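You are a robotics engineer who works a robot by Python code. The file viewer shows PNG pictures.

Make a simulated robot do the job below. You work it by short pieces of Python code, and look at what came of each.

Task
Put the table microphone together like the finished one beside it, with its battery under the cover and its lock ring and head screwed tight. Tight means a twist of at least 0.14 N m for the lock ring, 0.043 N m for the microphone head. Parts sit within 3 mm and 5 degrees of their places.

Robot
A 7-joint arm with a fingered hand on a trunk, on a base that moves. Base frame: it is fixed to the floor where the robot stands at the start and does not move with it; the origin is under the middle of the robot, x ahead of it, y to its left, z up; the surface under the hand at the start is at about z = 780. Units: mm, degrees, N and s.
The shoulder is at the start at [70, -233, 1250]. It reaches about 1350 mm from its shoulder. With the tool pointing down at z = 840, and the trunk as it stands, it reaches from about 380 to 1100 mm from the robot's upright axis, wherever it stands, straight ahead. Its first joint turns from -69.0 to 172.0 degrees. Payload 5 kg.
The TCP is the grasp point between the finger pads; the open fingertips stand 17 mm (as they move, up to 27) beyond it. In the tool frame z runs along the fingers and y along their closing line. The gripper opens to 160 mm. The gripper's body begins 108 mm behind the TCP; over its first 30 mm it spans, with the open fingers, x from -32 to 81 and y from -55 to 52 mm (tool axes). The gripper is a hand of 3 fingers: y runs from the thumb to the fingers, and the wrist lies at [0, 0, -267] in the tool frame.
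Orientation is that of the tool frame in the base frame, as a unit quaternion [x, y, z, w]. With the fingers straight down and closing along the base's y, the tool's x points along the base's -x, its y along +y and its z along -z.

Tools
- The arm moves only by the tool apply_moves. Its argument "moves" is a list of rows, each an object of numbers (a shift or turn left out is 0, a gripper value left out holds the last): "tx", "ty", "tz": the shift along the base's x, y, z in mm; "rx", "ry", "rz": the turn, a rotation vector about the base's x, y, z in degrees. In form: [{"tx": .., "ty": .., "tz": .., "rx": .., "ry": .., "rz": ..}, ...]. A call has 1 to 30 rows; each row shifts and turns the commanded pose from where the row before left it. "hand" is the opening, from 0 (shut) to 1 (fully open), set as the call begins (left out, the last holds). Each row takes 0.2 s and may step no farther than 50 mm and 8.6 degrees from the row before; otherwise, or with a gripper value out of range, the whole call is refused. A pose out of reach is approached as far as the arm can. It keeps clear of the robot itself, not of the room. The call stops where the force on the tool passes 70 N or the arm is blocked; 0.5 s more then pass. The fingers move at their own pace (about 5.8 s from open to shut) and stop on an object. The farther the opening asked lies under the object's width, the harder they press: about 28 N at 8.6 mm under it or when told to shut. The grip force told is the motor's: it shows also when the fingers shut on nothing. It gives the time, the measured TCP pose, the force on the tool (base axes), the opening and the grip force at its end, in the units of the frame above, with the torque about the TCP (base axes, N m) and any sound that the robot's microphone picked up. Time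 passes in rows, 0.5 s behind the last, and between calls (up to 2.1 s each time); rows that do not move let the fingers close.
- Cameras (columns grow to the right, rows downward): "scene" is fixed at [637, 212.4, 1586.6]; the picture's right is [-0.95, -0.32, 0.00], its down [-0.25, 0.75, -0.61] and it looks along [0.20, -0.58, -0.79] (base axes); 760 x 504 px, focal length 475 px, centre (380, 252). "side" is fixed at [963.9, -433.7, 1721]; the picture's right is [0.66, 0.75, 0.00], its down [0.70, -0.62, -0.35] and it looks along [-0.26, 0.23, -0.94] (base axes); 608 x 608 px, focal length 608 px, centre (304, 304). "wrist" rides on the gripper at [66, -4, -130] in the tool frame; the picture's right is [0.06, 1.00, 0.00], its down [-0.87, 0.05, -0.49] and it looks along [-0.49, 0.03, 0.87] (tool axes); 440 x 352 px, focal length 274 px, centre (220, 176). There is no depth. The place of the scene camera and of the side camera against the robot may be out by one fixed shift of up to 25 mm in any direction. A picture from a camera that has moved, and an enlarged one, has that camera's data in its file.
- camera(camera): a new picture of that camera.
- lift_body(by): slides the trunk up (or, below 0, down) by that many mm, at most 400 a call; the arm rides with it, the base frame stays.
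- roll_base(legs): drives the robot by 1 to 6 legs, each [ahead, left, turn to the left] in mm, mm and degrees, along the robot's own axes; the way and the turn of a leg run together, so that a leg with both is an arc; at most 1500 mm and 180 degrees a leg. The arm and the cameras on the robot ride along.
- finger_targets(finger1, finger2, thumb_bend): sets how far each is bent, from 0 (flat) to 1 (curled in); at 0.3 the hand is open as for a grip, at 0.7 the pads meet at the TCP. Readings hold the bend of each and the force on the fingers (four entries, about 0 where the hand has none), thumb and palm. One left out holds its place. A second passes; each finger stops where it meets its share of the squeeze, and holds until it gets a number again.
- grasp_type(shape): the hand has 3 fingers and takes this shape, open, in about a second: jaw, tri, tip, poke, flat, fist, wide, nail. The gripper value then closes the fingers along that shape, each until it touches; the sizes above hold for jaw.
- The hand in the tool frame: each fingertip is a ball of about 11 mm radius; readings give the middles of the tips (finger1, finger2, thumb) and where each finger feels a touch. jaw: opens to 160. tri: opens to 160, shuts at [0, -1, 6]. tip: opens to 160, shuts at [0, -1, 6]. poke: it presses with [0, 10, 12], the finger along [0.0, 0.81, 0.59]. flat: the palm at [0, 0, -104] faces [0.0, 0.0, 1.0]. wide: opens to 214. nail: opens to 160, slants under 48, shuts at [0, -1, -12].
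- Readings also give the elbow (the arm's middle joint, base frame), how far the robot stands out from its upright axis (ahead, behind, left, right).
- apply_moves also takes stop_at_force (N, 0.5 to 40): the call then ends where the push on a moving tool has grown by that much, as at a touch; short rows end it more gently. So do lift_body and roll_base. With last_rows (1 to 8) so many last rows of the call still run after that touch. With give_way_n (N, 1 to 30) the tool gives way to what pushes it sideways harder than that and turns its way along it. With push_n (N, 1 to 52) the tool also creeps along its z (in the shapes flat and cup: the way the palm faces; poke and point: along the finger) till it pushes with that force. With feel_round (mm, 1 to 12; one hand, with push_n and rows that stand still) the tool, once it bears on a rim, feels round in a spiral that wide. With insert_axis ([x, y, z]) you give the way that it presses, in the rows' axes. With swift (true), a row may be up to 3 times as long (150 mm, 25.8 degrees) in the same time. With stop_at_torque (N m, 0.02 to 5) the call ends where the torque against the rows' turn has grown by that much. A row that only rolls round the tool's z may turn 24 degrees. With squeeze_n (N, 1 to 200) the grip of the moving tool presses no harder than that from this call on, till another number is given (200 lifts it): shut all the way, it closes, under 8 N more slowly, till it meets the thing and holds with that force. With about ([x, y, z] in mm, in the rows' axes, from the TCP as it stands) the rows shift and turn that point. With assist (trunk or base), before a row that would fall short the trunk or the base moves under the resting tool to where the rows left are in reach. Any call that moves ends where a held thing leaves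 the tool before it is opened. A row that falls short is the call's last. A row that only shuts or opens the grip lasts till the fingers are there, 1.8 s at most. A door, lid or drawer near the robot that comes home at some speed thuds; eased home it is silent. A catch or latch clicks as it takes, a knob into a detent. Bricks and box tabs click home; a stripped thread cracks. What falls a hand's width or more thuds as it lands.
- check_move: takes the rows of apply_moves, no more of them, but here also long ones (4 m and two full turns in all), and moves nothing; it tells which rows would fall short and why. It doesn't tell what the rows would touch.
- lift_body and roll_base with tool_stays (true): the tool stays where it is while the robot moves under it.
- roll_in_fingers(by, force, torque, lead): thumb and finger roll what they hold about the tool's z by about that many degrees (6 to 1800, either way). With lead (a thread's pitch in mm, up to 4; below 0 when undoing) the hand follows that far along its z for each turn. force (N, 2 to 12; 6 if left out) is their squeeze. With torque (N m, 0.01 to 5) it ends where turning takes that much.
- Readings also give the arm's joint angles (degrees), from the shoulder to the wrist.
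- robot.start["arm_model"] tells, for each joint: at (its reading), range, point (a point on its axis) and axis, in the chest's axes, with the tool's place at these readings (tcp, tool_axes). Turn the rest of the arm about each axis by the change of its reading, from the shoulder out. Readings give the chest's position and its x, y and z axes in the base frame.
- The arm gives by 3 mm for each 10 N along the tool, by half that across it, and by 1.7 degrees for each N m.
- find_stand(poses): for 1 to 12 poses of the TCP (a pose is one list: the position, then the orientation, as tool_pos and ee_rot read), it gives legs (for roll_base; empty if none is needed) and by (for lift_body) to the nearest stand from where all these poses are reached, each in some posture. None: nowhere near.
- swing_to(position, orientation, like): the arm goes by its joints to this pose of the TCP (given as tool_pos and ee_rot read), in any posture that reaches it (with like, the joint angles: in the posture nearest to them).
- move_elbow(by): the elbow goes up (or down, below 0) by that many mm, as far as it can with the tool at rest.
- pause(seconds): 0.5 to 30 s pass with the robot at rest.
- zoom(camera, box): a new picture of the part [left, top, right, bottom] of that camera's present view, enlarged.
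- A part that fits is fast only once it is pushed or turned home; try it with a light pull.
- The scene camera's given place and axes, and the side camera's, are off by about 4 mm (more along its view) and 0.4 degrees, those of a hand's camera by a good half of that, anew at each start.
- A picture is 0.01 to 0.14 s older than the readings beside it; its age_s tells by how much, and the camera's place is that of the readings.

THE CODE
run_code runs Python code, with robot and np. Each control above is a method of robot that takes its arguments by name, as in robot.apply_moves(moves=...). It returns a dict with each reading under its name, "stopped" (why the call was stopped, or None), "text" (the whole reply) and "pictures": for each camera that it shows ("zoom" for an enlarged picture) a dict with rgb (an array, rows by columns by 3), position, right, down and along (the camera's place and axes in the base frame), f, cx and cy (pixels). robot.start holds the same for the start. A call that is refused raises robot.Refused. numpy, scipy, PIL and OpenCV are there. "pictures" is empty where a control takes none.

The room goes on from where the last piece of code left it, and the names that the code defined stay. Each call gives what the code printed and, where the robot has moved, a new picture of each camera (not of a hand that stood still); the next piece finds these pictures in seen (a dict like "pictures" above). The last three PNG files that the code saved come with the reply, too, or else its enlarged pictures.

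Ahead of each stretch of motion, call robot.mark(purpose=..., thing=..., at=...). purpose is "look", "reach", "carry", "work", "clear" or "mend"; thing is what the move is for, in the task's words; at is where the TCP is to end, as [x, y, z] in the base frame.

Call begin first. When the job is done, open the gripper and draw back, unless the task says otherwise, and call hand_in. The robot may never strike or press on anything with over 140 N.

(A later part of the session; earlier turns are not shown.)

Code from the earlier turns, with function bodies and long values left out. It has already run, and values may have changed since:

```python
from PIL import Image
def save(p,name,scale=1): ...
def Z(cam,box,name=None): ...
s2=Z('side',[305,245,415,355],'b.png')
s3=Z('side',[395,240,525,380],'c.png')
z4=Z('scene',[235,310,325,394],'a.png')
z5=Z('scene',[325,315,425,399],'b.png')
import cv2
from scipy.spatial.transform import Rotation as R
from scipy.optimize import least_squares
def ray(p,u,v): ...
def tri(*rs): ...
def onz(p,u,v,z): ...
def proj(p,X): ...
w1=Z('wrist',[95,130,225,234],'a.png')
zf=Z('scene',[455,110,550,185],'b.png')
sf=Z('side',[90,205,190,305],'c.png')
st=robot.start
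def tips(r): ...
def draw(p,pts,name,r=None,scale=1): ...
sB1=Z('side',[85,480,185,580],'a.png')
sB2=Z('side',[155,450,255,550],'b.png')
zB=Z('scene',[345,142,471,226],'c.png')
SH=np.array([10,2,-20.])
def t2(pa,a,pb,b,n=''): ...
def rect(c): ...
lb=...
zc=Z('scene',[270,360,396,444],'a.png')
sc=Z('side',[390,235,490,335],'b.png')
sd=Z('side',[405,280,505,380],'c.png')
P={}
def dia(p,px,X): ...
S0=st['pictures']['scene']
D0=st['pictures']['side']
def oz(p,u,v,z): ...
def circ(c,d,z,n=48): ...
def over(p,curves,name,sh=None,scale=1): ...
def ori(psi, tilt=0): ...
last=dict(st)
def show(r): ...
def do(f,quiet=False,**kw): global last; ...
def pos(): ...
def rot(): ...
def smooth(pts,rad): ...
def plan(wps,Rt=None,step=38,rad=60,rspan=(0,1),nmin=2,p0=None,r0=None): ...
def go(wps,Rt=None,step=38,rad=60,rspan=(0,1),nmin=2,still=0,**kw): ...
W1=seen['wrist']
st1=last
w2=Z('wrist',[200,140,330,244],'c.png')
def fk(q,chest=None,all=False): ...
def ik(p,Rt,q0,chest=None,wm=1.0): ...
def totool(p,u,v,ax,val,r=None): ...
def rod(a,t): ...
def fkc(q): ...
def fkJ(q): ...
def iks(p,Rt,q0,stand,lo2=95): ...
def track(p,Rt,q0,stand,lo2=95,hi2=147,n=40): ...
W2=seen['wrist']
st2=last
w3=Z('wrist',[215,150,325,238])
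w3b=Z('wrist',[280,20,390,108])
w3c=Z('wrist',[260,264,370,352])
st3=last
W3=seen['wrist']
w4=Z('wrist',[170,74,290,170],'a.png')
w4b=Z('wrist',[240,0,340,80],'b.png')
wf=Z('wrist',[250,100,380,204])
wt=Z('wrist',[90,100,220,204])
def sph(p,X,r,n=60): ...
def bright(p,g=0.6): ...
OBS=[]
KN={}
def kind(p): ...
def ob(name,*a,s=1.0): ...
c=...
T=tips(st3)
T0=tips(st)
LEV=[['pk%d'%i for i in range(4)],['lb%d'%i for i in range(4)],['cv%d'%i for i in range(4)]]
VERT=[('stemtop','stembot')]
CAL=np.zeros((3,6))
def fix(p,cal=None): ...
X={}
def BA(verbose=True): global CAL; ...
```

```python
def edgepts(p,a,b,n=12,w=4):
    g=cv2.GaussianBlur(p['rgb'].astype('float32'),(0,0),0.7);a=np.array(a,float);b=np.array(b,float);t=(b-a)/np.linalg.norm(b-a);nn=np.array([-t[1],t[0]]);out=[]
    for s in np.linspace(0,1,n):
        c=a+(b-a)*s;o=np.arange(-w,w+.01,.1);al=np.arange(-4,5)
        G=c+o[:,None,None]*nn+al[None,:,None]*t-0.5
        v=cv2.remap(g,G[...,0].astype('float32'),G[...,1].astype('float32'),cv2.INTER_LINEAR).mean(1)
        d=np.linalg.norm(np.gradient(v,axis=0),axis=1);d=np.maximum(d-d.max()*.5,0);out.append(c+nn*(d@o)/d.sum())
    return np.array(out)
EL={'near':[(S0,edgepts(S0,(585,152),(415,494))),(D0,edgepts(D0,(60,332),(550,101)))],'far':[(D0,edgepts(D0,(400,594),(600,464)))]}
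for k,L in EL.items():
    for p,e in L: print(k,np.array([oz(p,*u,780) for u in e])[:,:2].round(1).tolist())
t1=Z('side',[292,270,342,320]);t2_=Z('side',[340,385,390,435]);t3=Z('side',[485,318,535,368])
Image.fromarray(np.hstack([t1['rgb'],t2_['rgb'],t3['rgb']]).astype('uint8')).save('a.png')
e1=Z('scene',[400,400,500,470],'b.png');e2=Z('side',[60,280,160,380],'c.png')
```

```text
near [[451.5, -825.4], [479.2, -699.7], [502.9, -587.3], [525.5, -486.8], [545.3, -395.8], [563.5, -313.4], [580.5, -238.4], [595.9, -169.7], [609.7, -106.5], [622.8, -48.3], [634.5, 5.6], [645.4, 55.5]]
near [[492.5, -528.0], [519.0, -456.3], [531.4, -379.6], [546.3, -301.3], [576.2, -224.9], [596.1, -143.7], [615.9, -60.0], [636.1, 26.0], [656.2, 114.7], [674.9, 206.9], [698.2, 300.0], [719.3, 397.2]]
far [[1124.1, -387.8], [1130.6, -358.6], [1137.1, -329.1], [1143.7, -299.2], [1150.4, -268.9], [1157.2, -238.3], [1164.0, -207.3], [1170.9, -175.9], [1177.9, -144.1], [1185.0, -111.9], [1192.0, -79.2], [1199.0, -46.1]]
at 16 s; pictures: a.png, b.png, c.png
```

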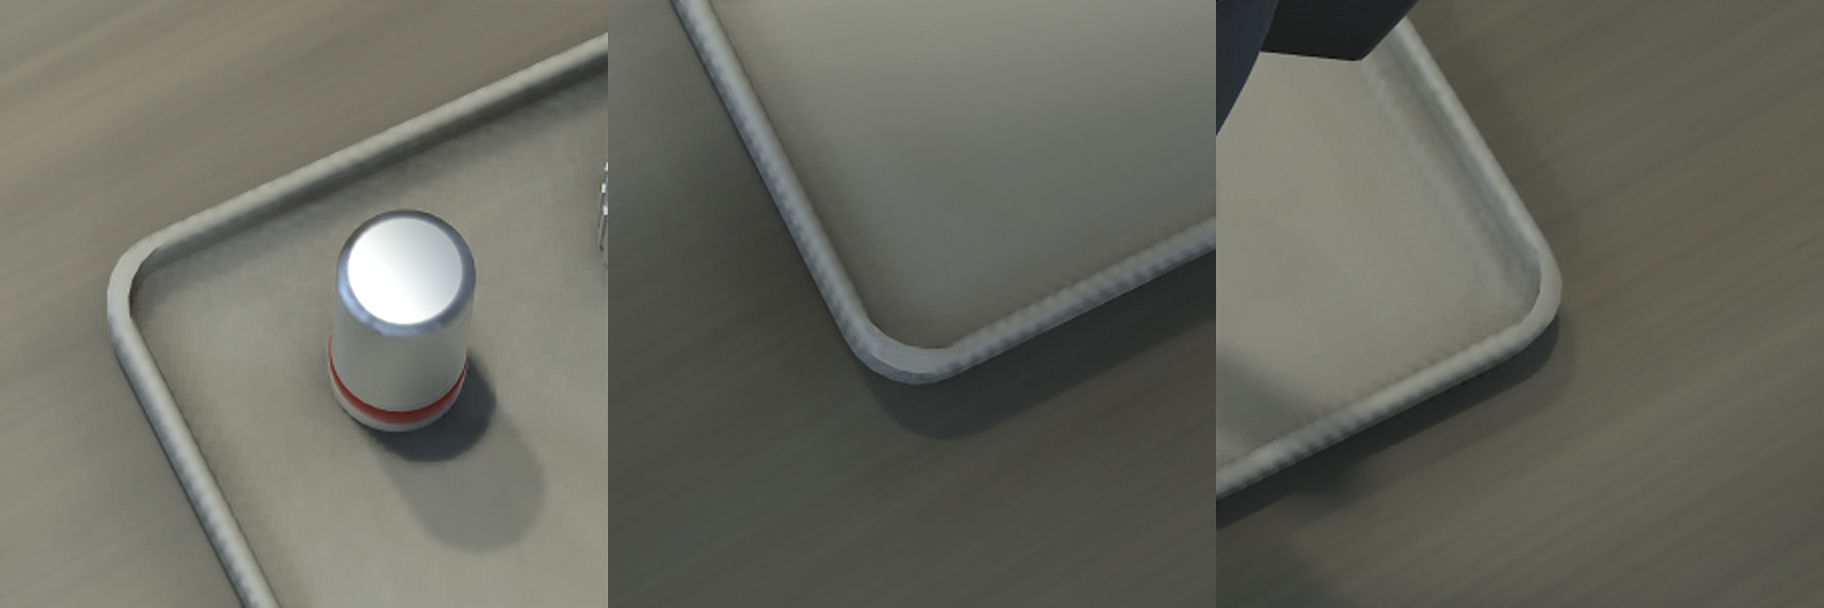

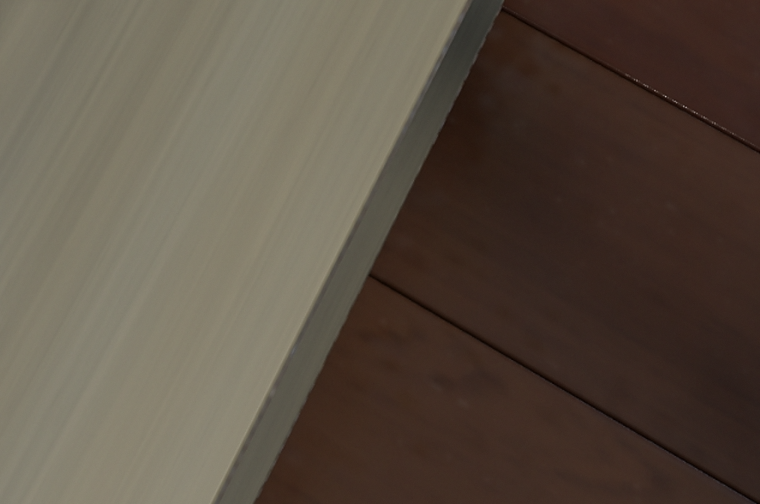

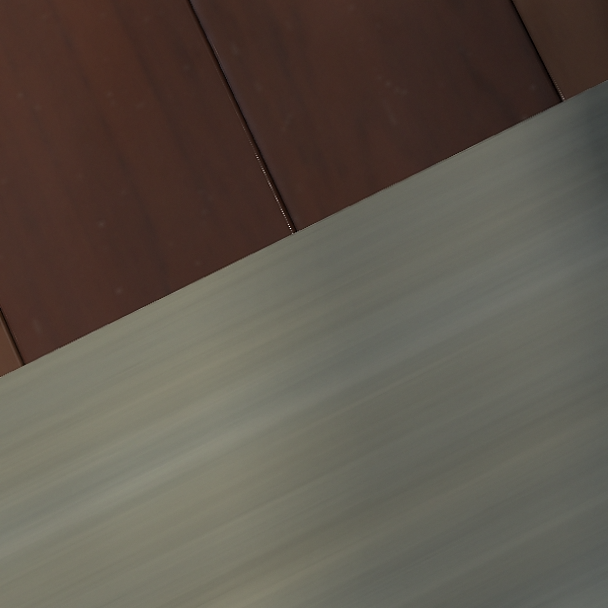

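```python
PN={}
def key(p): return tuple(np.round(p['position'],2))
def fix(p,cal=None,pn=None):
    cal=CAL if cal is None else cal;k=p.get('k');k=kind(p) if k is None else k;p['k']=k;c=cal[k]
    if k==2:
        pn=PN if pn is None else pn; c=c+pn.get(key(p),0)
    M=np.stack([p['right'],p['down'],p['along']],1);M2=M@R.from_rotvec(c[3:],degrees=True).as_matrix()
    q=dict(p);q['position']=p['position']+(M@c[:3] if k==2 else c[:3]);q['right'],q['down'],q['along']=M2.T;return q
ZK={}
def BA(verbose=True):
    global CAL,PN
    names=sorted({o[0] for o in OBS}-set(KN));ix={n:i for i,n in enumerate(names)}
    ks=sorted({key(o[1]) for o in OBS if kind(o[1])==2});n0=18+6*len(ks)
    x0=np.r_[CAL.ravel(),np.zeros(6*len(ks)),np.concatenate([tri(*[ray(fix(o[1]),*o[2]) for o in OBS if o[0]==n])[0] for n in names])]
    def f(x):
        cal=x[:18].reshape(3,6);pv=x[18:n0].reshape(-1,6);pn=dict(zip(ks,pv));Xs=x[n0:].reshape(-1,3);ca={};r=[]
        for n,p,uv,s in OBS:
            if id(p) not in ca: ca[id(p)]=fix(p,cal,pn)
            r.append((proj(ca[id(p)],KN[n] if n in KN else Xs[ix[n]])-uv)/s)
        r+=[(cal[0,:3]-cal[1,:3])/4,cal[0,:3]/25,cal[0,3:]/.25,cal[1,3:]/.25,cal[2,:3]/2,cal[2,3:]/.18,(pv/[.5,.5,.5,.1,.1,.1]).ravel()]
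        for L in LEV: z=np.array([Xs[ix[n],2] for n in L]);r.append((z-z.mean())/.15)
        for a,b in VERT: r.append((Xs[ix[a],:2]-Xs[ix[b],:2])/1)
        for n,(z,s) in ZK.items(): r.append([(Xs[ix[n],2]-z)/s])
        return np.concatenate(r)
    s=least_squares(f,x0,x_scale='jac');CAL=s.x[:18].reshape(3,6);PN=dict(zip(ks,s.x[18:n0].reshape(-1,6)))
    for n in names: X[n]=s.x[n0:].reshape(-1,3)[ix[n]]
    if verbose:
        print(CAL)
        for i,o in enumerate(OBS):
            if np.abs(s.fun[2*i:2*i+2]).max()>1.8: print('res',o[0],kind(o[1]),s.fun[2*i:2*i+2]*o[3])
BA();print(PN)
for n in X: print(n,X[n])
def G(pre): return np.array([X[pre+'%d'%i] for i in range(4)])
rect(G('pk'));rect(G('lb'))
```

```text
[[  8.17   9.78  -6.02  -0.12  -0.04  -0.04]
 [ 10.32   4.37 -12.33  -0.23  -0.07  -0.1 ]
 [ -2.95   1.25   2.28  -0.06  -0.08  -0.09]]
{(np.float64(583.6), np.float64(-471.2), np.float64(1202.8)): array([0.08, 0.02, 0.07, 0.  , 0.03, 0.01]), (np.float64(774.9), np.float64(-266.3), np.float64(1106.0)): array([ 0.13,  0.1 ,  0.37, -0.01, -0.  , -0.01]), (np.float64(775.9), np.float64(-260.8), np.float64(1106.4)): array([-0.1 ,  0.21, -0.01, -0.06, -0.02,  0.01]), (np.float64(867.1), np.float64(-167.5), np.float64(993.5)): array([-0.3 , -0.25, -0.29,  0.04, -0.03, -0.03])}
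cv0 [841.73 -33.95 799.47]
cv1 [784.04 -10.32 799.43]
cv2 [799.72  26.47 799.46]
cv3 [857.08   3.1  799.42]
foam [821.28 -66.09 817.18]
grille [ 830.14 -150.23  794.63]
head [ 736.21 -176.97  819.85]
knob [892.37 -43.16 800.07]
lb0 [ 937.46 -109.95  803.7 ]
lb1 [ 903.23 -141.06  803.68]
lb2 [ 888.4  -124.47  803.7 ]
lb3 [922.58 -93.27 803.82]
pk0 [ 895.1  -555.82  819.61]
pk1 [ 860.9  -550.22  819.63]
pk2 [ 870.41 -494.19  819.64]
pk3 [ 904.33 -499.67  819.58]
red [769.03 -72.6  795.32]
ring [ 748.97 -131.77  800.19]
socket [ 866.81 -621.34  833.37]
spk [ 819.84 -512.01  823.91]
stembot [929.65 -51.93 802.16]
stemtop [929.74 -51.4  957.44]
talk [ 805.73 -572.51  827.92]
vol [ 797.79 -620.25  828.92]
centre [ 882.69 -524.97  819.61]
 len 34.7 ang 170.7
 len 56.8 ang 80.4
 len 34.4 ang -9.2
 len 56.9 ang -99.3
centre [ 912.92 -117.19  803.72]
 len 46.3 ang -137.7
 len 22.3 ang 131.8
 len 46.3 ang 42.4
 len 22.4 ang -48.2
at 16 s; pictures: none, as the robot has not moved
```

```python
def chk(rows):
    c=robot.check_move(moves=rows)
    assert 'every row is in reach' in c['text'],c['text']
def go(wps,Rt=None,step=38,rad=60,rspan=(0,1),nmin=2,still=0,**kw):
    rows=plan(wps,Rt,step,rad,rspan,nmin);chk(rows)
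    return do(robot.apply_moves,moves=(rows+[{'tz':0}]*still)[:30],**kw)
go([[912.5,-116.8,804.3]],ori(42.3),step=16)
r=do(robot.apply_moves,moves=[{'tz':0}],hand=0,squeeze_n=15)
w5=Z('wrist',[150,100,330,244],'a.png')
z8=Z('scene',[240,295,366,379],'b.png')
s8=Z('side',[385,305,485,405],'c.png')
```

```text
t 17.4 pos [909.6, -116.8, 804.6] ypr [41.94 -0.3   0.13] F [0.3, 0.0, 0.3] T [-0.01, 0.03, 0.01] gap 48.2 grip 0.1 stop None
  tips [[14.3, 34.3, 5.3], [-15.4, 34.3, 5.5], [-0.4, -35.8, 5.2]] ff [0.0, 0.0, 0.1, 0.2, 0.0, 0.0] q [-46.0, 120.2, 13.3, 101.5, -50.1, 12.8, 27.7]
   joints allow a turn about the tool's z of : [150.0, -210.0]
t 18.9 pos [909.6, -117.0, 804.6] ypr [41.94 -0.3   0.13] F [-0.8, -0.2, 0.6] T [-0.02, 0.01, -0.01] gap 30.9 grip 14.6 stop None
  tips [[15.2, 25.4, 5.8], [-14.9, 25.9, 6.2], [0.0, -26.2, 4.7]] ff [6.4, 6.2, 0.0, 0.0, 12.6, 0.1] q [-45.9, 120.1, 13.2, 101.5, -50.0, 12.8, 27.7]
   mean force : [-0.06, -0.04, 0.09]
   touch : [[15.8, 17.0, 6.0], [-15.0, 18.0, 5.4], [0.1, -17.4, 4.1]]
   joints allow a turn about the tool's z of : [150.0, -210.0]
at 19 s; pictures: scene, wrist, side, a.png, b.png, c.png
```

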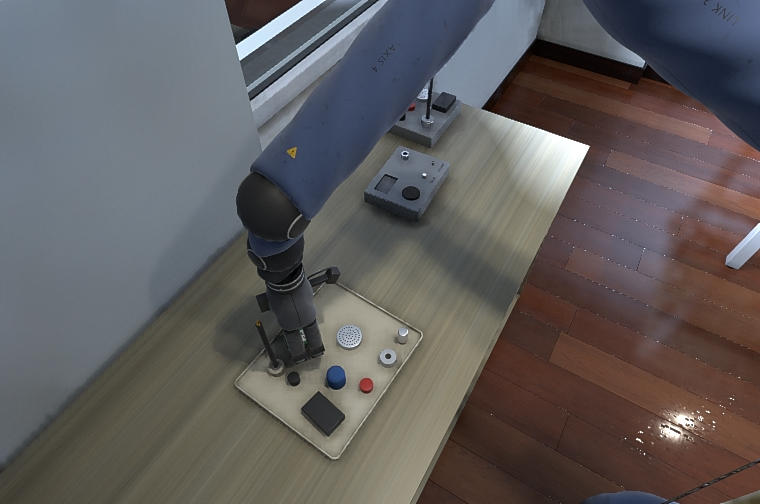

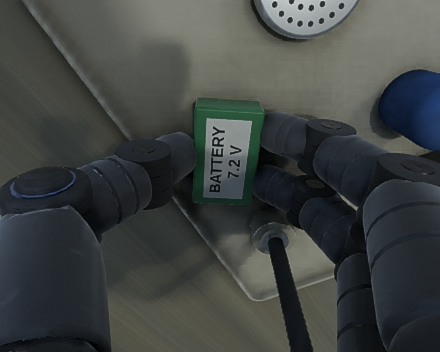

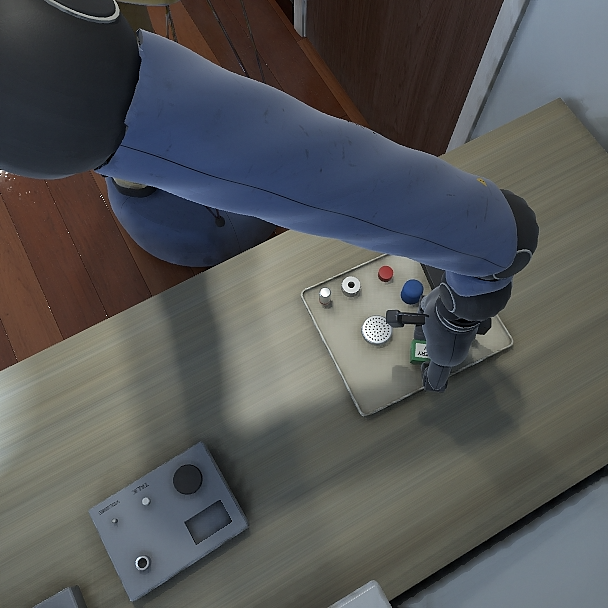

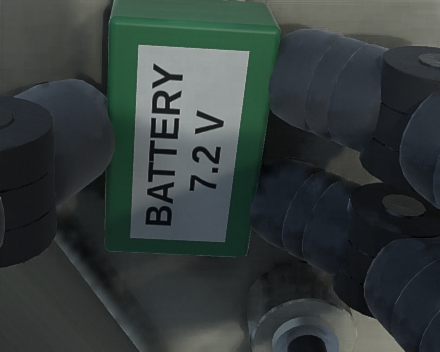

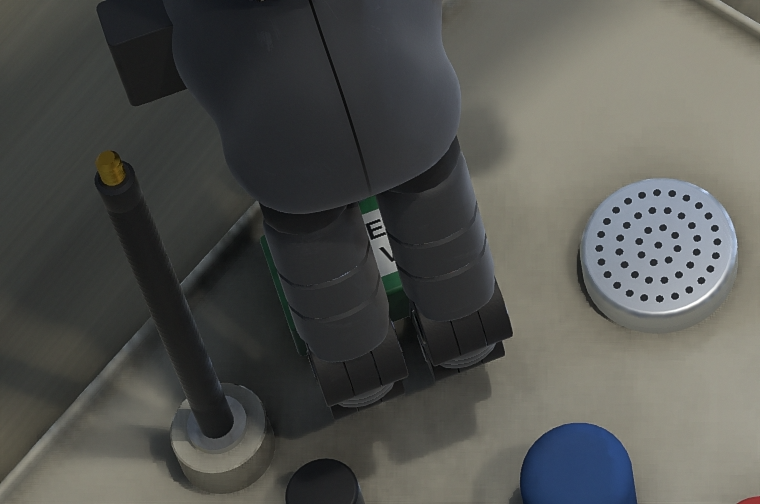

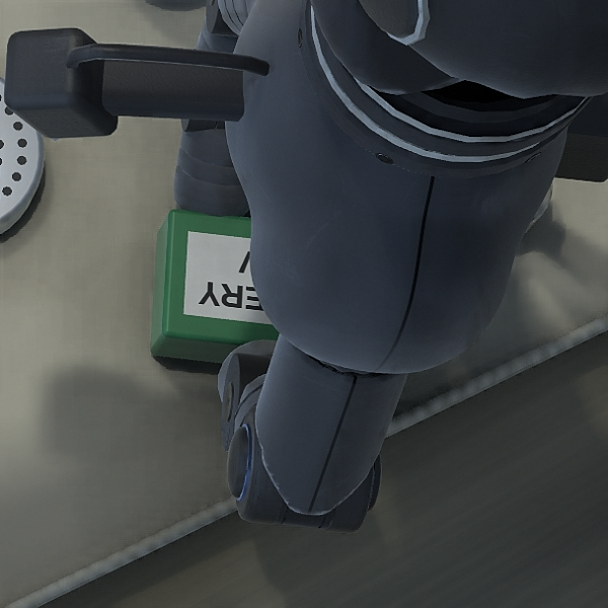

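```python
MNT_p=np.array([66,-4,-130.]);
def fz(p,uv,z): return onz(fix(p),uv[0],uv[1],z)
lbw=[(131,237),(138,45),(252,51),(231,242)]
L=np.array([fz(w5,uv,803.7) for uv in lbw]);print(L);rect(L)
print(fz(s8,(184,315),803.7),fz(s8,(187,231),803.7))
Ri=rot().inv();print(Ri.apply(w5['position']-pos()))
robot.mark(purpose='carry',thing='battery',at=[882,-527,836])
go([[907,-122,885],[884,-480,905],[882.3,-527,872]],ori(80.2),rspan=(.2,.9))
st4=last
w6=Z('wrist',[150,60,330,204],'a.png');w6b=Z('wrist',[150,100,330,244],'b.png')
z9=Z('scene',[335,135,461,219],'c.png')
Ri=rot().inv();print(Ri.apply(w6['position']-pos()))
```

```text
[[ 936.5  -108.5   803.7 ]
 [ 902.2  -139.71  803.7 ]
 [ 886.69 -122.86  803.7 ]
 [ 920.67  -91.08  803.7 ]]
centre [ 911.51 -115.54  803.7 ]
 len 46.4 ang -137.7
 len 22.9 ang 132.6
 len 46.5 ang 43.1
 len 23.5 ang -47.7
[ 902.34 -139.71  803.7 ] [ 887.14 -123.53  803.7 ]
[  64.96   -5.12 -131.05]
t 21.6 pos [887.6, -458.5, 902.3] ypr [77.25 -0.21  0.27] F [-0.1, -0.2, 0.4] T [0.02, 0.0, -0.02] gap 10.7 grip 0.0 stop stopped in row 12: the held thing left the tool; the commanded pose is now the measured one
  tips [[15.2, 15.5, 5.6], [-14.7, 15.6, 6.2], [0.4, -15.2, 4.3]] ff [0.0, 0.1, 0.0, 0.0, 0.0, 0.1] q [4.3, 118.0, -41.3, 97.0, -50.8, 23.5, -35.7]
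   joints allow a turn about the tool's z of : [220.0, -170.0]
   heard : thud
   stopped in row 12 : the held thing left the tool; the commanded pose is now the measured one
[  66.54   -4.51 -129.97]
at 22 s; pictures: scene, wrist, side, a.png, b.png, c.png
```

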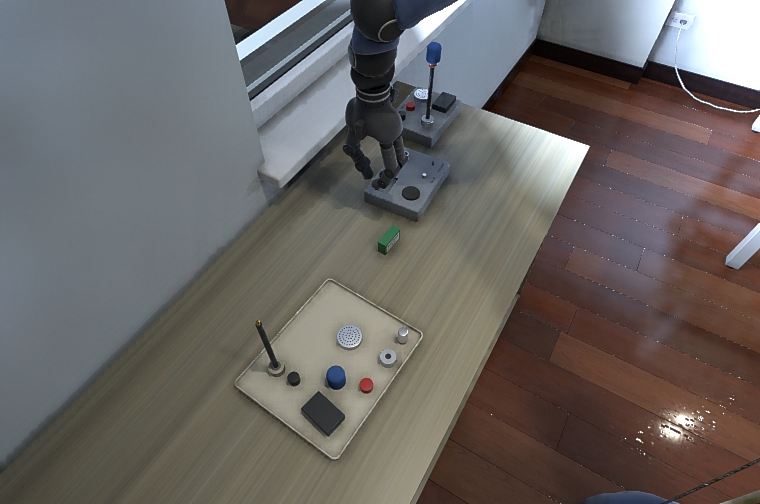

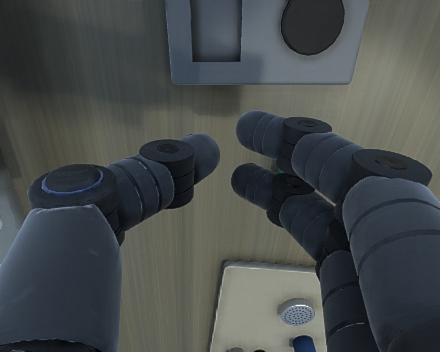

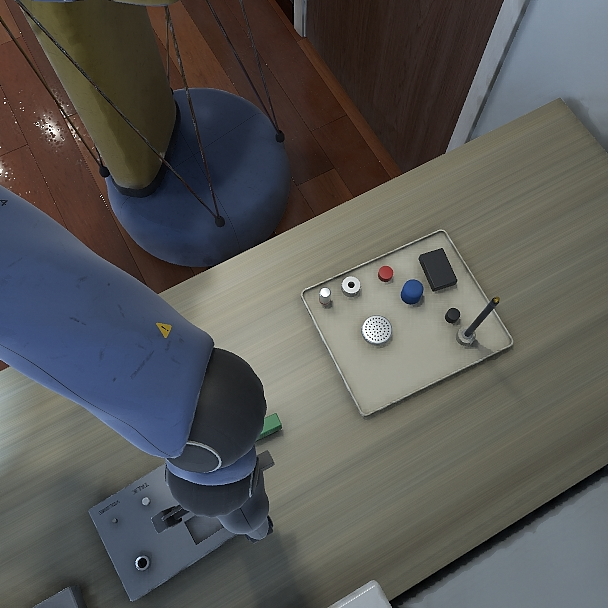

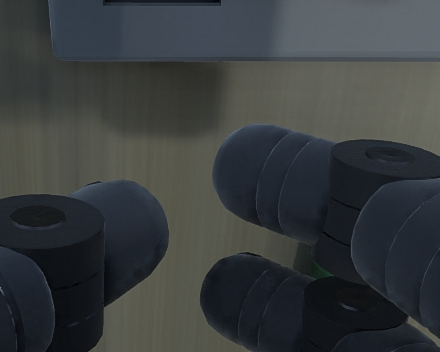

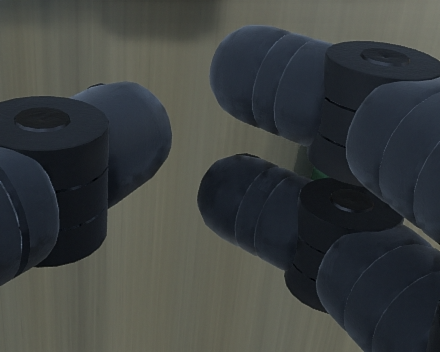

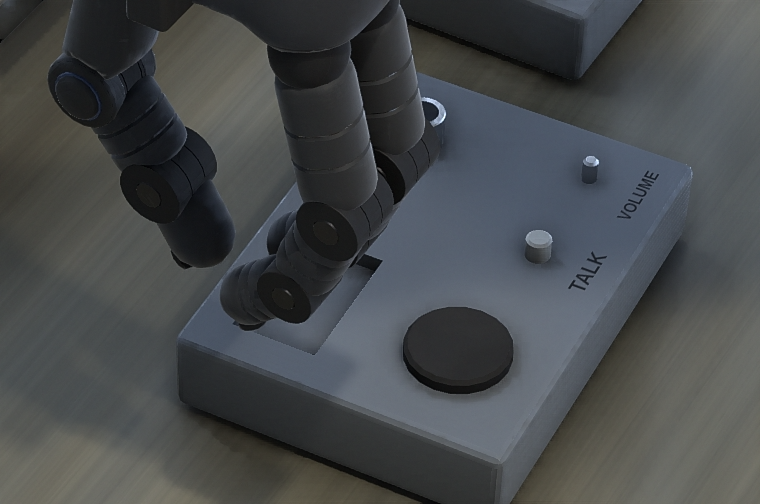

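```python
W4=seen['wrist']
za=Z('scene',[358,220,421,262],'a.png')
sa=Z('side',[235,395,305,465],'b.png')
w7=Z('wrist',[160,0,270,88]);w7b=Z('wrist',[260,0,370,88]);w7c=Z('wrist',[250,272,350,352])
def cat(ps,name,scale=1,g=1):
    im=np.hstack([bright(p,g)['rgb'] for p in ps]).astype('uint8')
    if scale!=1: im=cv2.resize(im,None,fx=scale,fy=scale,interpolation=cv2.INTER_CUBIC)
    Image.fromarray(im).save(name)
cat([w7,w7b,w7c],'c.png')
print(proj(fix(w7),G('pk')),proj(fix(w7b),X['spk']),proj(fix(w7c),X['grille']))
print(last['text'])
```

```text
[[ 114.31 -146.69]
 [ 339.79 -145.78]
 [ 322.61  250.99]
 [ 131.07  250.76]] [216.5   87.48] [210.71 193.33]
time_s: 21.6
tool_pos: [887.6, -458.5, 902.3]
ee_rot: [-0.624, 0.781, 0.003, 0.0]
wrist_force: [-0.1, -0.2, 0.4]
torque: [0.02, 0.0, -0.02]
finger_gap: 10.7
finger_force: 0.0
shape: jaw
bend: [0.68, 0.68, 0.68]
finger forces: [0.0, 0.1, 0.0, 0.0, 0.0, 0.1]
fingertips: [[15.2, 15.5, 5.6], [-14.7, 15.6, 6.2], [0.4, -15.2, 4.3]]
joint angles: [4.3, 118.0, -41.3, 97.0, -50.8, 23.5, -35.7]
elbow: [515.7, -536.5, 1493.9]
joints allow a turn about the tool's z of: [220.0, -170.0]
trunk travel left (down, up): [-640.0, 300.0]
robot x, y, heading: [1.4, -2.3, 37.6]
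stands out: [480.0, 280.0, 280.0, 974.0]
chest position: [6.3, -6.1, 1249.2]
chest axes: [[0.7921, 0.6104, -0.0012], [-0.6104, 0.7921, 0.007], [0.0052, -0.0048, 1.0]]
heard: thud
stopped in row 12: the held thing left the tool; the commanded pose is now the measured one
at 22 s; pictures: a.png, b.png, c.png
```

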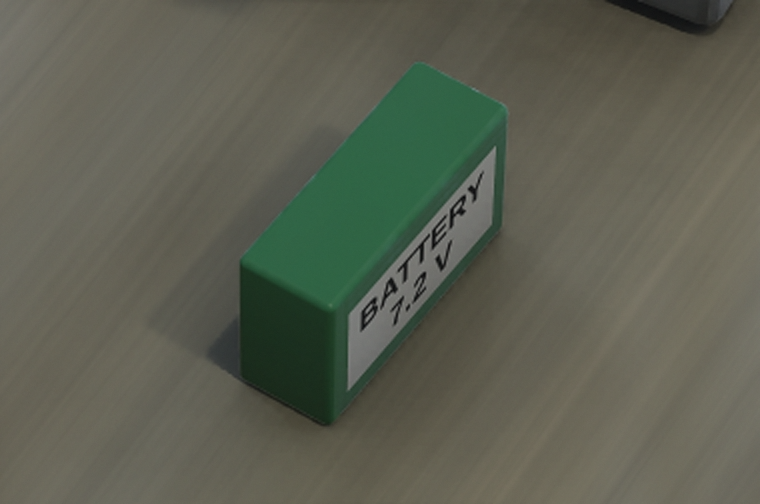

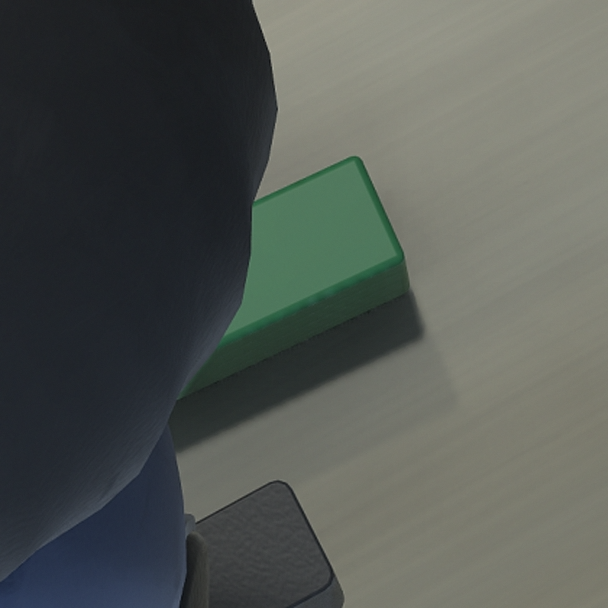

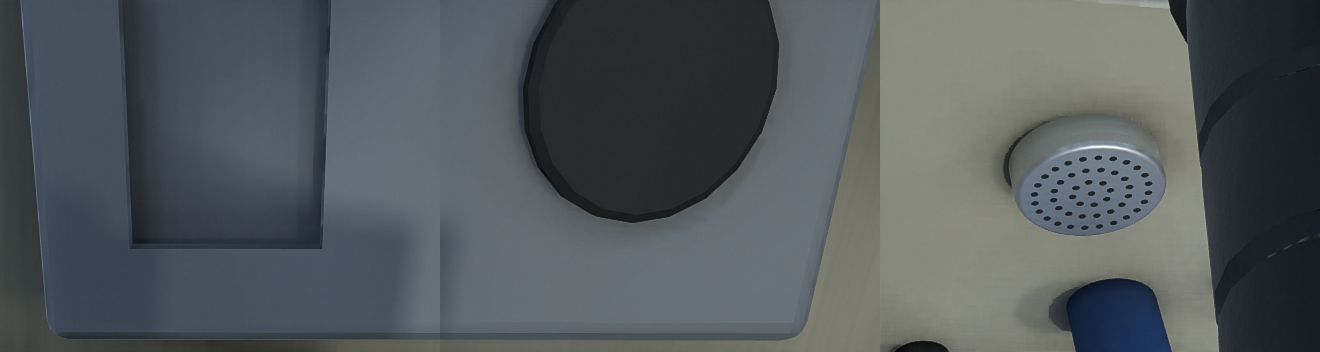

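```python
ob('pk2',w7,(322,249));ob('pk3',w7,(130,248));ob('grille',w7c,(210,193));ob('spk',w7b,(218,85),s=3)
BA()
def T2(*a):
    x,e=tri(*[ray(fix(p),*uv) for p,uv in zip(a[::2],a[1::2])]);print(x,e);return x
a=T2(za,(239,262),sa,(405,259));b=T2(za,(331,308),sa,(358,154));c=T2(za,(241,381),sa,(410,293))
zt=(a[2]+b[2])/2
B=np.array([fz(za,uv,zt) for uv in [(239,262),(331,308),(509,105),(420,61)]]);print(B);rect(B)
print(X['pk0'],X['lb0'],X['grille'])
# height from scene only
for z in (778,779,780,781,782): print(z,proj(fix(za),np.r_[B[1,:2],z]),proj(fix(za),np.r_[B[0,:2],z]))
bt2=np.array([fz(z4,uv,X['lb0'][2]-.3) for uv in [(606,165),(430,233)]])
for z in (782,783,784,785): print(z,proj(fix(z4),np.c_[bt2[:,:2],[z,z]]).ravel())
```

```text
[[  8.23  10.19  -5.86  -0.11  -0.03  -0.05]
 [ 10.39   4.45 -11.94  -0.24  -0.08  -0.1 ]
 [ -2.94   1.3    2.43  -0.06  -0.09  -0.11]]
[ 847.43 -362.45  813.55] [0.02, 0.02]
[ 828.92 -357.06  814.65] [0.02, 0.02]
[ 847.51 -363.09  779.07] [0.12, 0.12]
[[ 847.27 -362.05  814.1 ]
 [ 829.03 -357.49  814.1 ]
 [ 813.57 -410.98  814.1 ]
 [ 831.58 -415.74  814.1 ]]
centre [ 830.36 -386.57  814.1 ]
 len 18.8 ang 166.0
 len 55.7 ang -106.1
 len 18.6 ang -14.8
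 len 55.9 ang 73.7
[ 895.23 -556.02  819.49] [ 937.59 -109.89  803.49] [ 830.23 -150.21  794.45]
778 [329.05 435.41] [239.64 389.93]
779 [329.1  431.99] [239.62 386.49]
780 [329.15 428.56] [239.6  383.05]
781 [329.2  425.13] [239.58 379.6 ]
782 [329.25 421.69] [239.56 376.15]
782 [613.04 197.4  440.55 264.6 ]
783 [612.71 195.91 440.06 263.14]
784 [612.38 194.42 439.56 261.68]
785 [612.05 192.92 439.07 260.22]
at 22 s; pictures: none, as the robot has not moved
```

```python
u=np.array([np.cos(np.radians(-16.2)),np.sin(np.radians(-16.2)),0]);c0=np.array([830.4,-386.6,813.5])
robot.mark(purpose='mend',thing='battery',at=list(c0+33*u))
a=c0+10*u
go([a+[0,0,60],a],ori(73.8),step=20,rad=40,rspan=(0,.6),hand=52/160)
print('target',a)
w=Z('wrist',[130,80,350,256],'a.png')
```

```text
t 24.2 pos [839.7, -389.7, 814.0] ypr [73.9  -0.16  0.02] F [-0.2, 0.2, -0.4] T [-0.01, 0.0, -0.01] gap 51.2 grip 0.0 stop None
  tips [[15.3, 37.2, 7.1], [-14.7, 36.1, 6.8], [0.7, -38.0, 4.6]] ff [0.1, 0.0, 0.1, 0.0, 0.0, 0.0] q [4.0, 111.9, -40.6, 105.3, -49.8, 12.1, -25.2]
   joints allow a turn about the tool's z of : [200.0, -160.0]
target [ 840.   -389.39  813.5 ]
at 24 s; pictures: scene, wrist, side, a.png
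```

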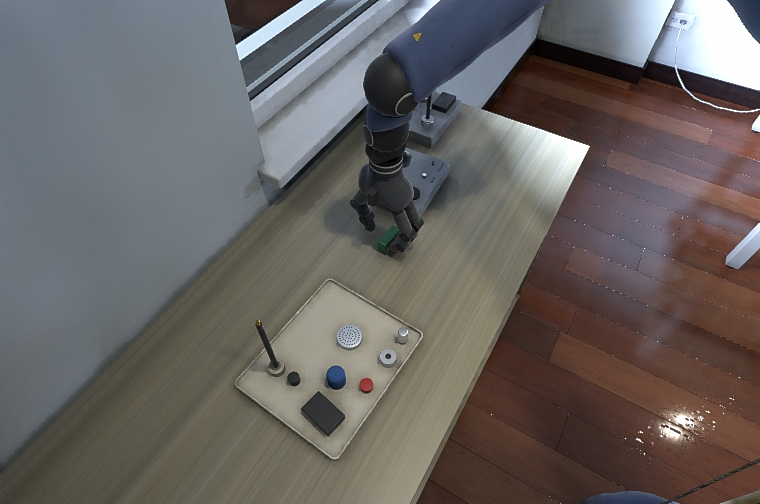

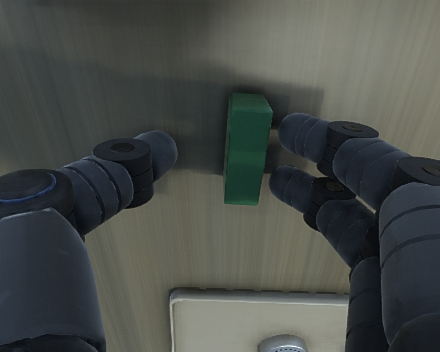

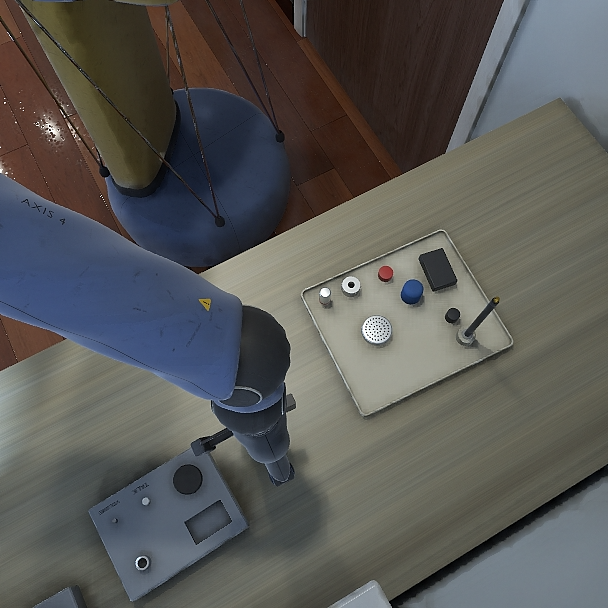

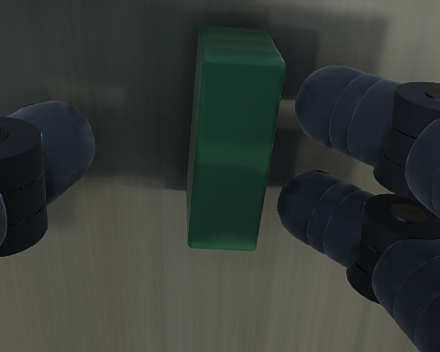

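```python
go([c0+33*u+[0,0,1]],step=6)
w8=Z('wrist',[150,80,330,224],'a.png');za=Z('scene',[335,200,430,263],'b.png')
```

```text
t 25.8 pos [862.4, -396.0, 814.4] ypr [73.9  -0.14  0.18] F [-1.0, -0.1, -0.3] T [0.02, 0.02, -0.02] gap 51.3 grip 0.1 stop None
  tips [[15.3, 37.2, 7.1], [-15.4, 37.3, 6.5], [0.7, -38.0, 4.6]] ff [0.1, 0.0, 0.0, 0.0, 0.0, 0.0] q [2.4, 110.7, -38.1, 101.9, -51.5, 13.3, -27.2]
   joints allow a turn about the tool's z of : [200.0, -180.0]
at 26 s; pictures: scene, wrist, side, a.png, b.png
```

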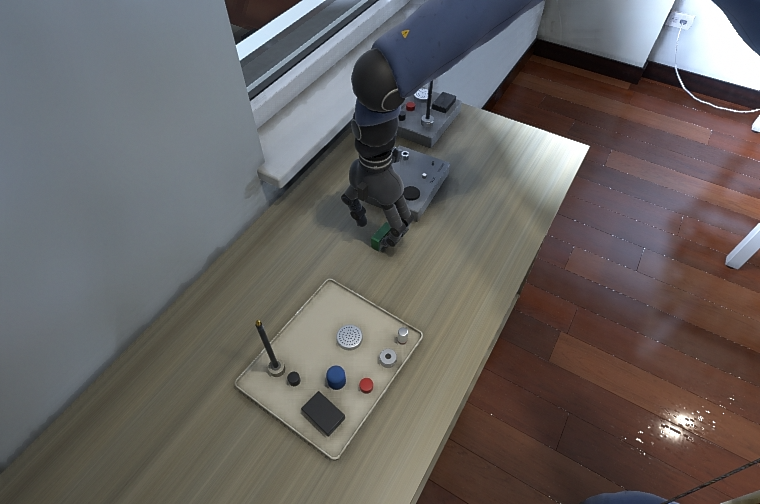

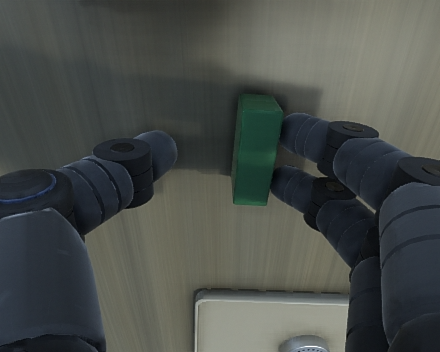

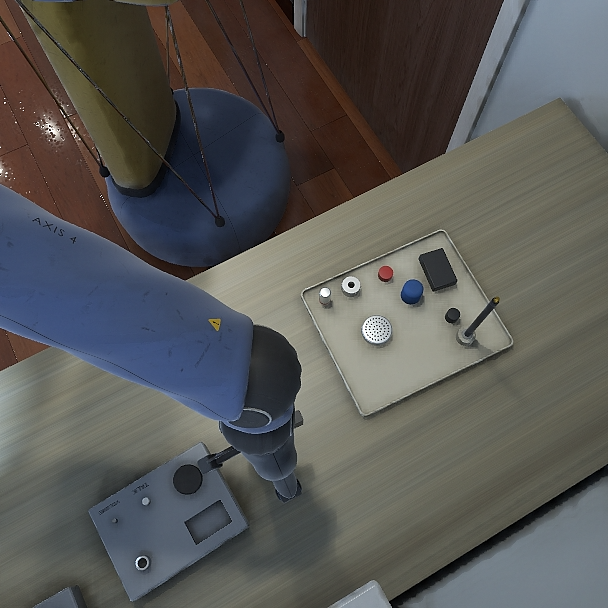

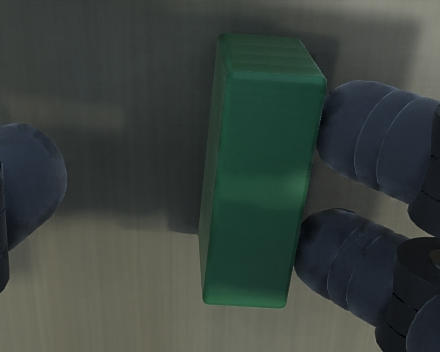

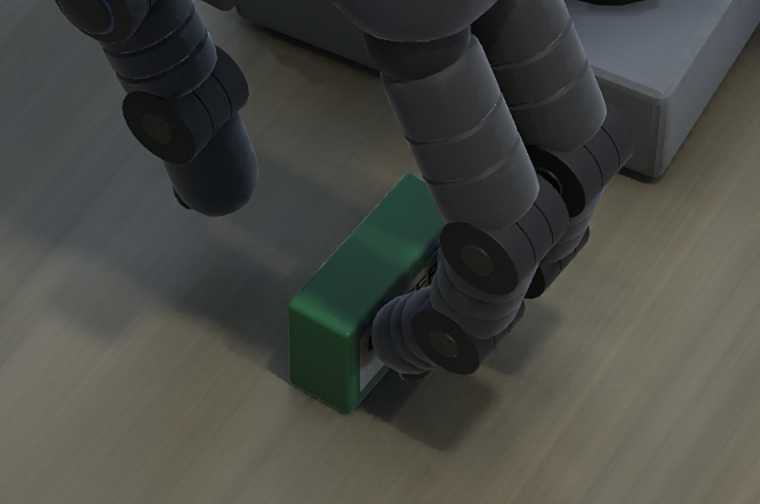

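```python
pts=np.array([(0,0),(2,2.4),(5,5.7),(8.7,9.3),(14,12.7),(20,15),(25,15.7),(28,15.7)])
rows=[dict(tx=float(d[0]*u[0]),ty=float(d[0]*u[1]),tz=float(d[1])) for d in np.diff(pts,axis=0)]
robot.mark(purpose='mend',thing='battery',at=list(pos()+28*u+[0,0,15.7]))
do(robot.apply_moves,moves=rows)
w8=Z('wrist',[150,60,330,204],'a.png');za=Z('scene',[325,195,420,258],'b.png')
```

```text
t 27.4 pos [888.0, -403.2, 829.8] ypr [73.9  -0.14  0.18] F [-0.9, -0.9, -0.1] T [0.01, 0.04, -0.05] gap 51.3 grip 0.0 stop None
  tips [[15.3, 37.2, 7.1], [-15.4, 37.3, 6.5], [0.7, -38.0, 4.6]] ff [0.0, 0.1, 0.0, 0.0, 0.0, 0.1] q [0.7, 110.3, -34.4, 98.2, -54.0, 15.5, -29.4]
   joints allow a turn about the tool's z of : [210.0, -180.0]
at 27 s; pictures: scene, wrist, side, a.png, b.png
```

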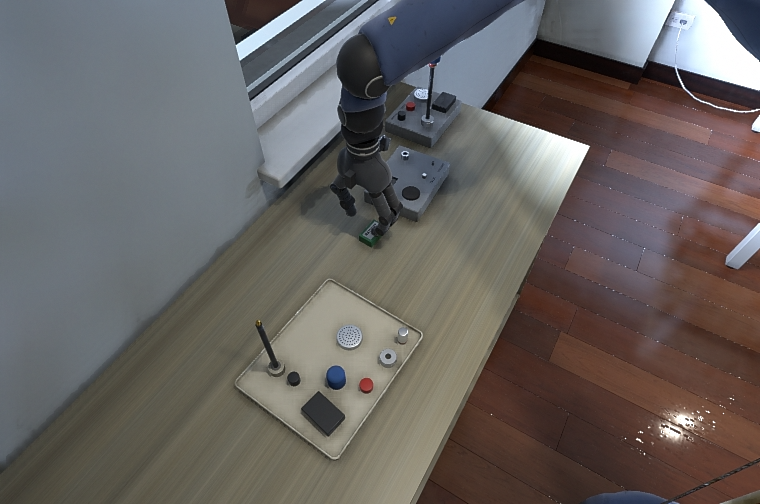

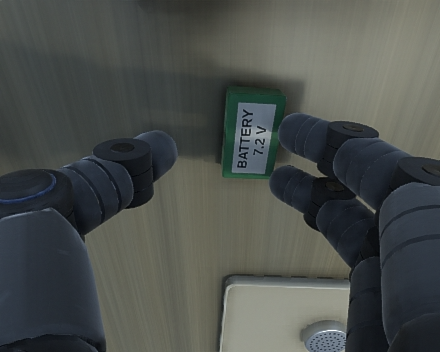

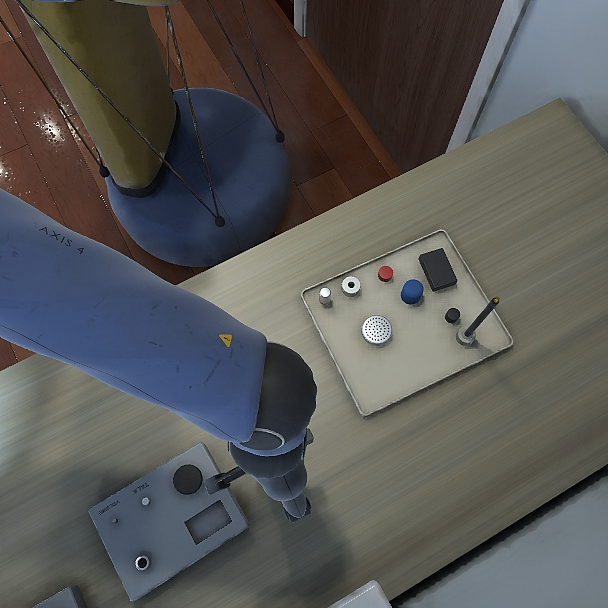

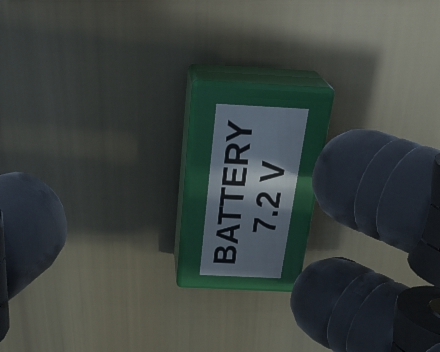

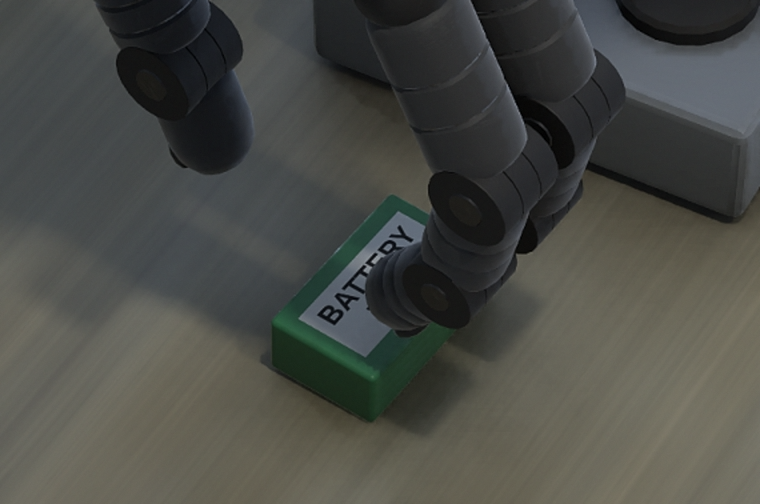

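```python
for i,(a,b) in {0:((200,274),(298,318)),1:((216,103),(399,211)),3:((281,278),(366,358))}.items(): T2(w8,a,za,b); ob('lc%d'%i,w8,a,za,b)
LEV.append(['lc0','lc1','lc3'])
L=np.array([fz(w8,uv,800) for uv in [(200,274),(216,103),(309,109),(281,278)]]);rect(L)
c=L.mean(0)
robot.mark(purpose='mend',thing='battery',at=[c[0],c[1],799])
go([[c[0]+1,c[1],824],[c[0],c[1],806]],ori(74),step=9,rad=10,hand=44/160)
do(robot.apply_moves,moves=[{'tz':-1.5}]*8,stop_at_force=2.5)
```

```text
[ 888.81 -380.    800.77] [0.42, 0.42]
[ 875.84 -424.47  800.66] [0.61, 0.61]
[ 867.43 -373.47  799.81] [0.53, 0.53]
centre [ 872.16 -398.72  800.  ]
 len 46.5 ang -106.1
 len 22.3 ang 163.7
 len 46.3 ang 73.8
 len 22.2 ang -15.8
t 28.9 pos [872.6, -398.9, 805.6] ypr [73.83  0.37 -0.3 ] F [-0.3, -0.2, -0.2] T [-0.02, -0.02, 0.01] gap 43.9 grip 0.1 stop None
  tips [[15.2, 32.3, 6.2], [-14.6, 31.7, 6.5], [0.2, -34.2, 5.4]] ff [0.1, 0.0, 0.1, 0.0, 0.0, 0.1] q [0.9, 109.3, -36.2, 100.1, -52.5, 12.6, -28.1]
   joints allow a turn about the tool's z of : [200.0, -180.0]
t 30.7 pos [872.3, -399.0, 798.1] ypr [73.83  0.39 -0.14] F [0.3, 0.8, 0.4] T [0.0, 0.02, -0.01] gap 43.8 grip 0.1 stop stopped in row 7: the force on the tool changed by as much as was asked; the commanded pose now lies on the row's line, as far along as the tool got
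  tips [[14.6, 33.3, 5.9], [-14.6, 31.7, 6.5], [0.2, -34.2, 5.4]] ff [0.0, 0.4, 0.1, 0.1, 0.1, 0.0] q [0.5, 108.7, -36.0, 99.8, -52.4, 12.2, -28.3]
   joints allow a turn about the tool's z of : [200.0, -180.0]
   stopped in row 7 : the force on the tool changed by as much as was asked; the commanded pose now lies on the row's line, as far along as the tool got
at 31 s; pictures: scene, wrist, side
```

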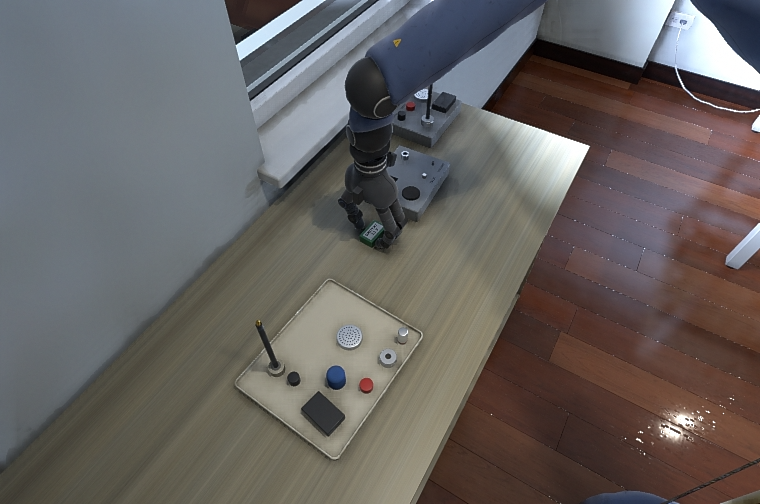

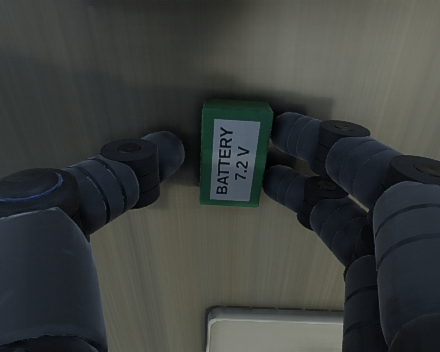

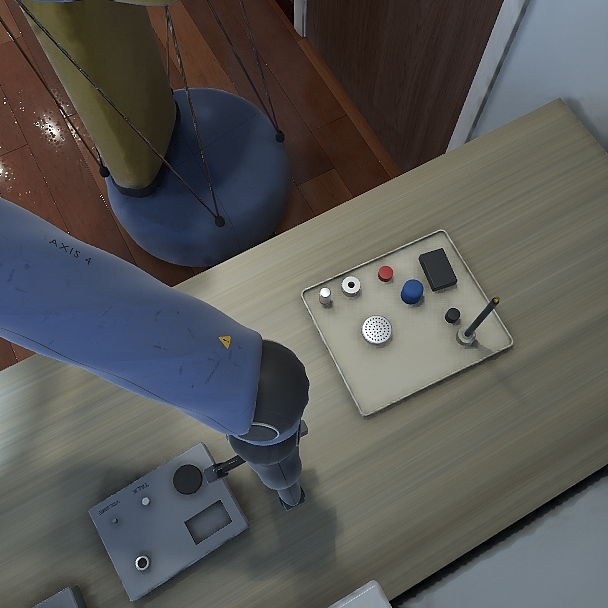

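```python
w9=Z('wrist',[150,80,330,224])
do(robot.apply_moves,moves=[{'tz':0.4}],hand=0,squeeze_n=8)
wa=Z('wrist',[150,80,330,224]);za=Z('scene',[325,195,420,258])
robot.mark(purpose='carry',thing='battery',at=[882.6,-525,836])
go([pos()+[0,0,30]],step=14)
wb=Z('wrist',[150,80,330,224]);zb=Z('scene',[325,185,420,248])
cat([w9,wa,wb],'a.png',g=.7);cat([za,zb],'b.png',g=.7)
```

```text
t 32.1 pos [872.3, -399.0, 797.9] ypr [73.83  0.37 -0.3 ] F [0.1, 0.5, -1.3] T [0.02, -0.02, -0.01] gap 30.6 grip 7.6 stop None
  tips [[14.1, 25.6, 7.0], [-15.1, 24.5, 5.9], [-0.5, -26.4, 5.5]] ff [3.4, 3.2, 0.0, 0.0, 6.7, 0.0] q [0.5, 108.7, -36.1, 99.8, -52.4, 12.1, -28.2]
   touch : [[15.3, 15.5, 5.7], [-15.1, 15.9, 5.3], [-0.3, -18.1, 5.2]]
   joints allow a turn about the tool's z of : [200.0, -180.0]
t 33.3 pos [873.5, -398.3, 829.8] ypr [73.83  0.37 -0.3 ] F [-0.6, -1.3, -0.4] T [0.0, 0.01, -0.02] gap 30.6 grip 8.1 stop None
  tips [[14.1, 25.6, 7.0], [-15.1, 24.5, 5.9], [-0.5, -26.4, 5.5]] ff [3.5, 3.3, 0.1, 0.0, 6.7, 0.0] q [1.9, 111.0, -36.2, 100.7, -53.2, 14.0, -27.8]
   touch : [[15.3, 16.2, 5.8], [-14.6, 16.3, 5.8], [0.0, -17.8, 5.1]]
   joints allow a turn about the tool's z of : [200.0, -180.0]
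at 33 s; pictures: scene, wrist, side, a.png, b.png
```

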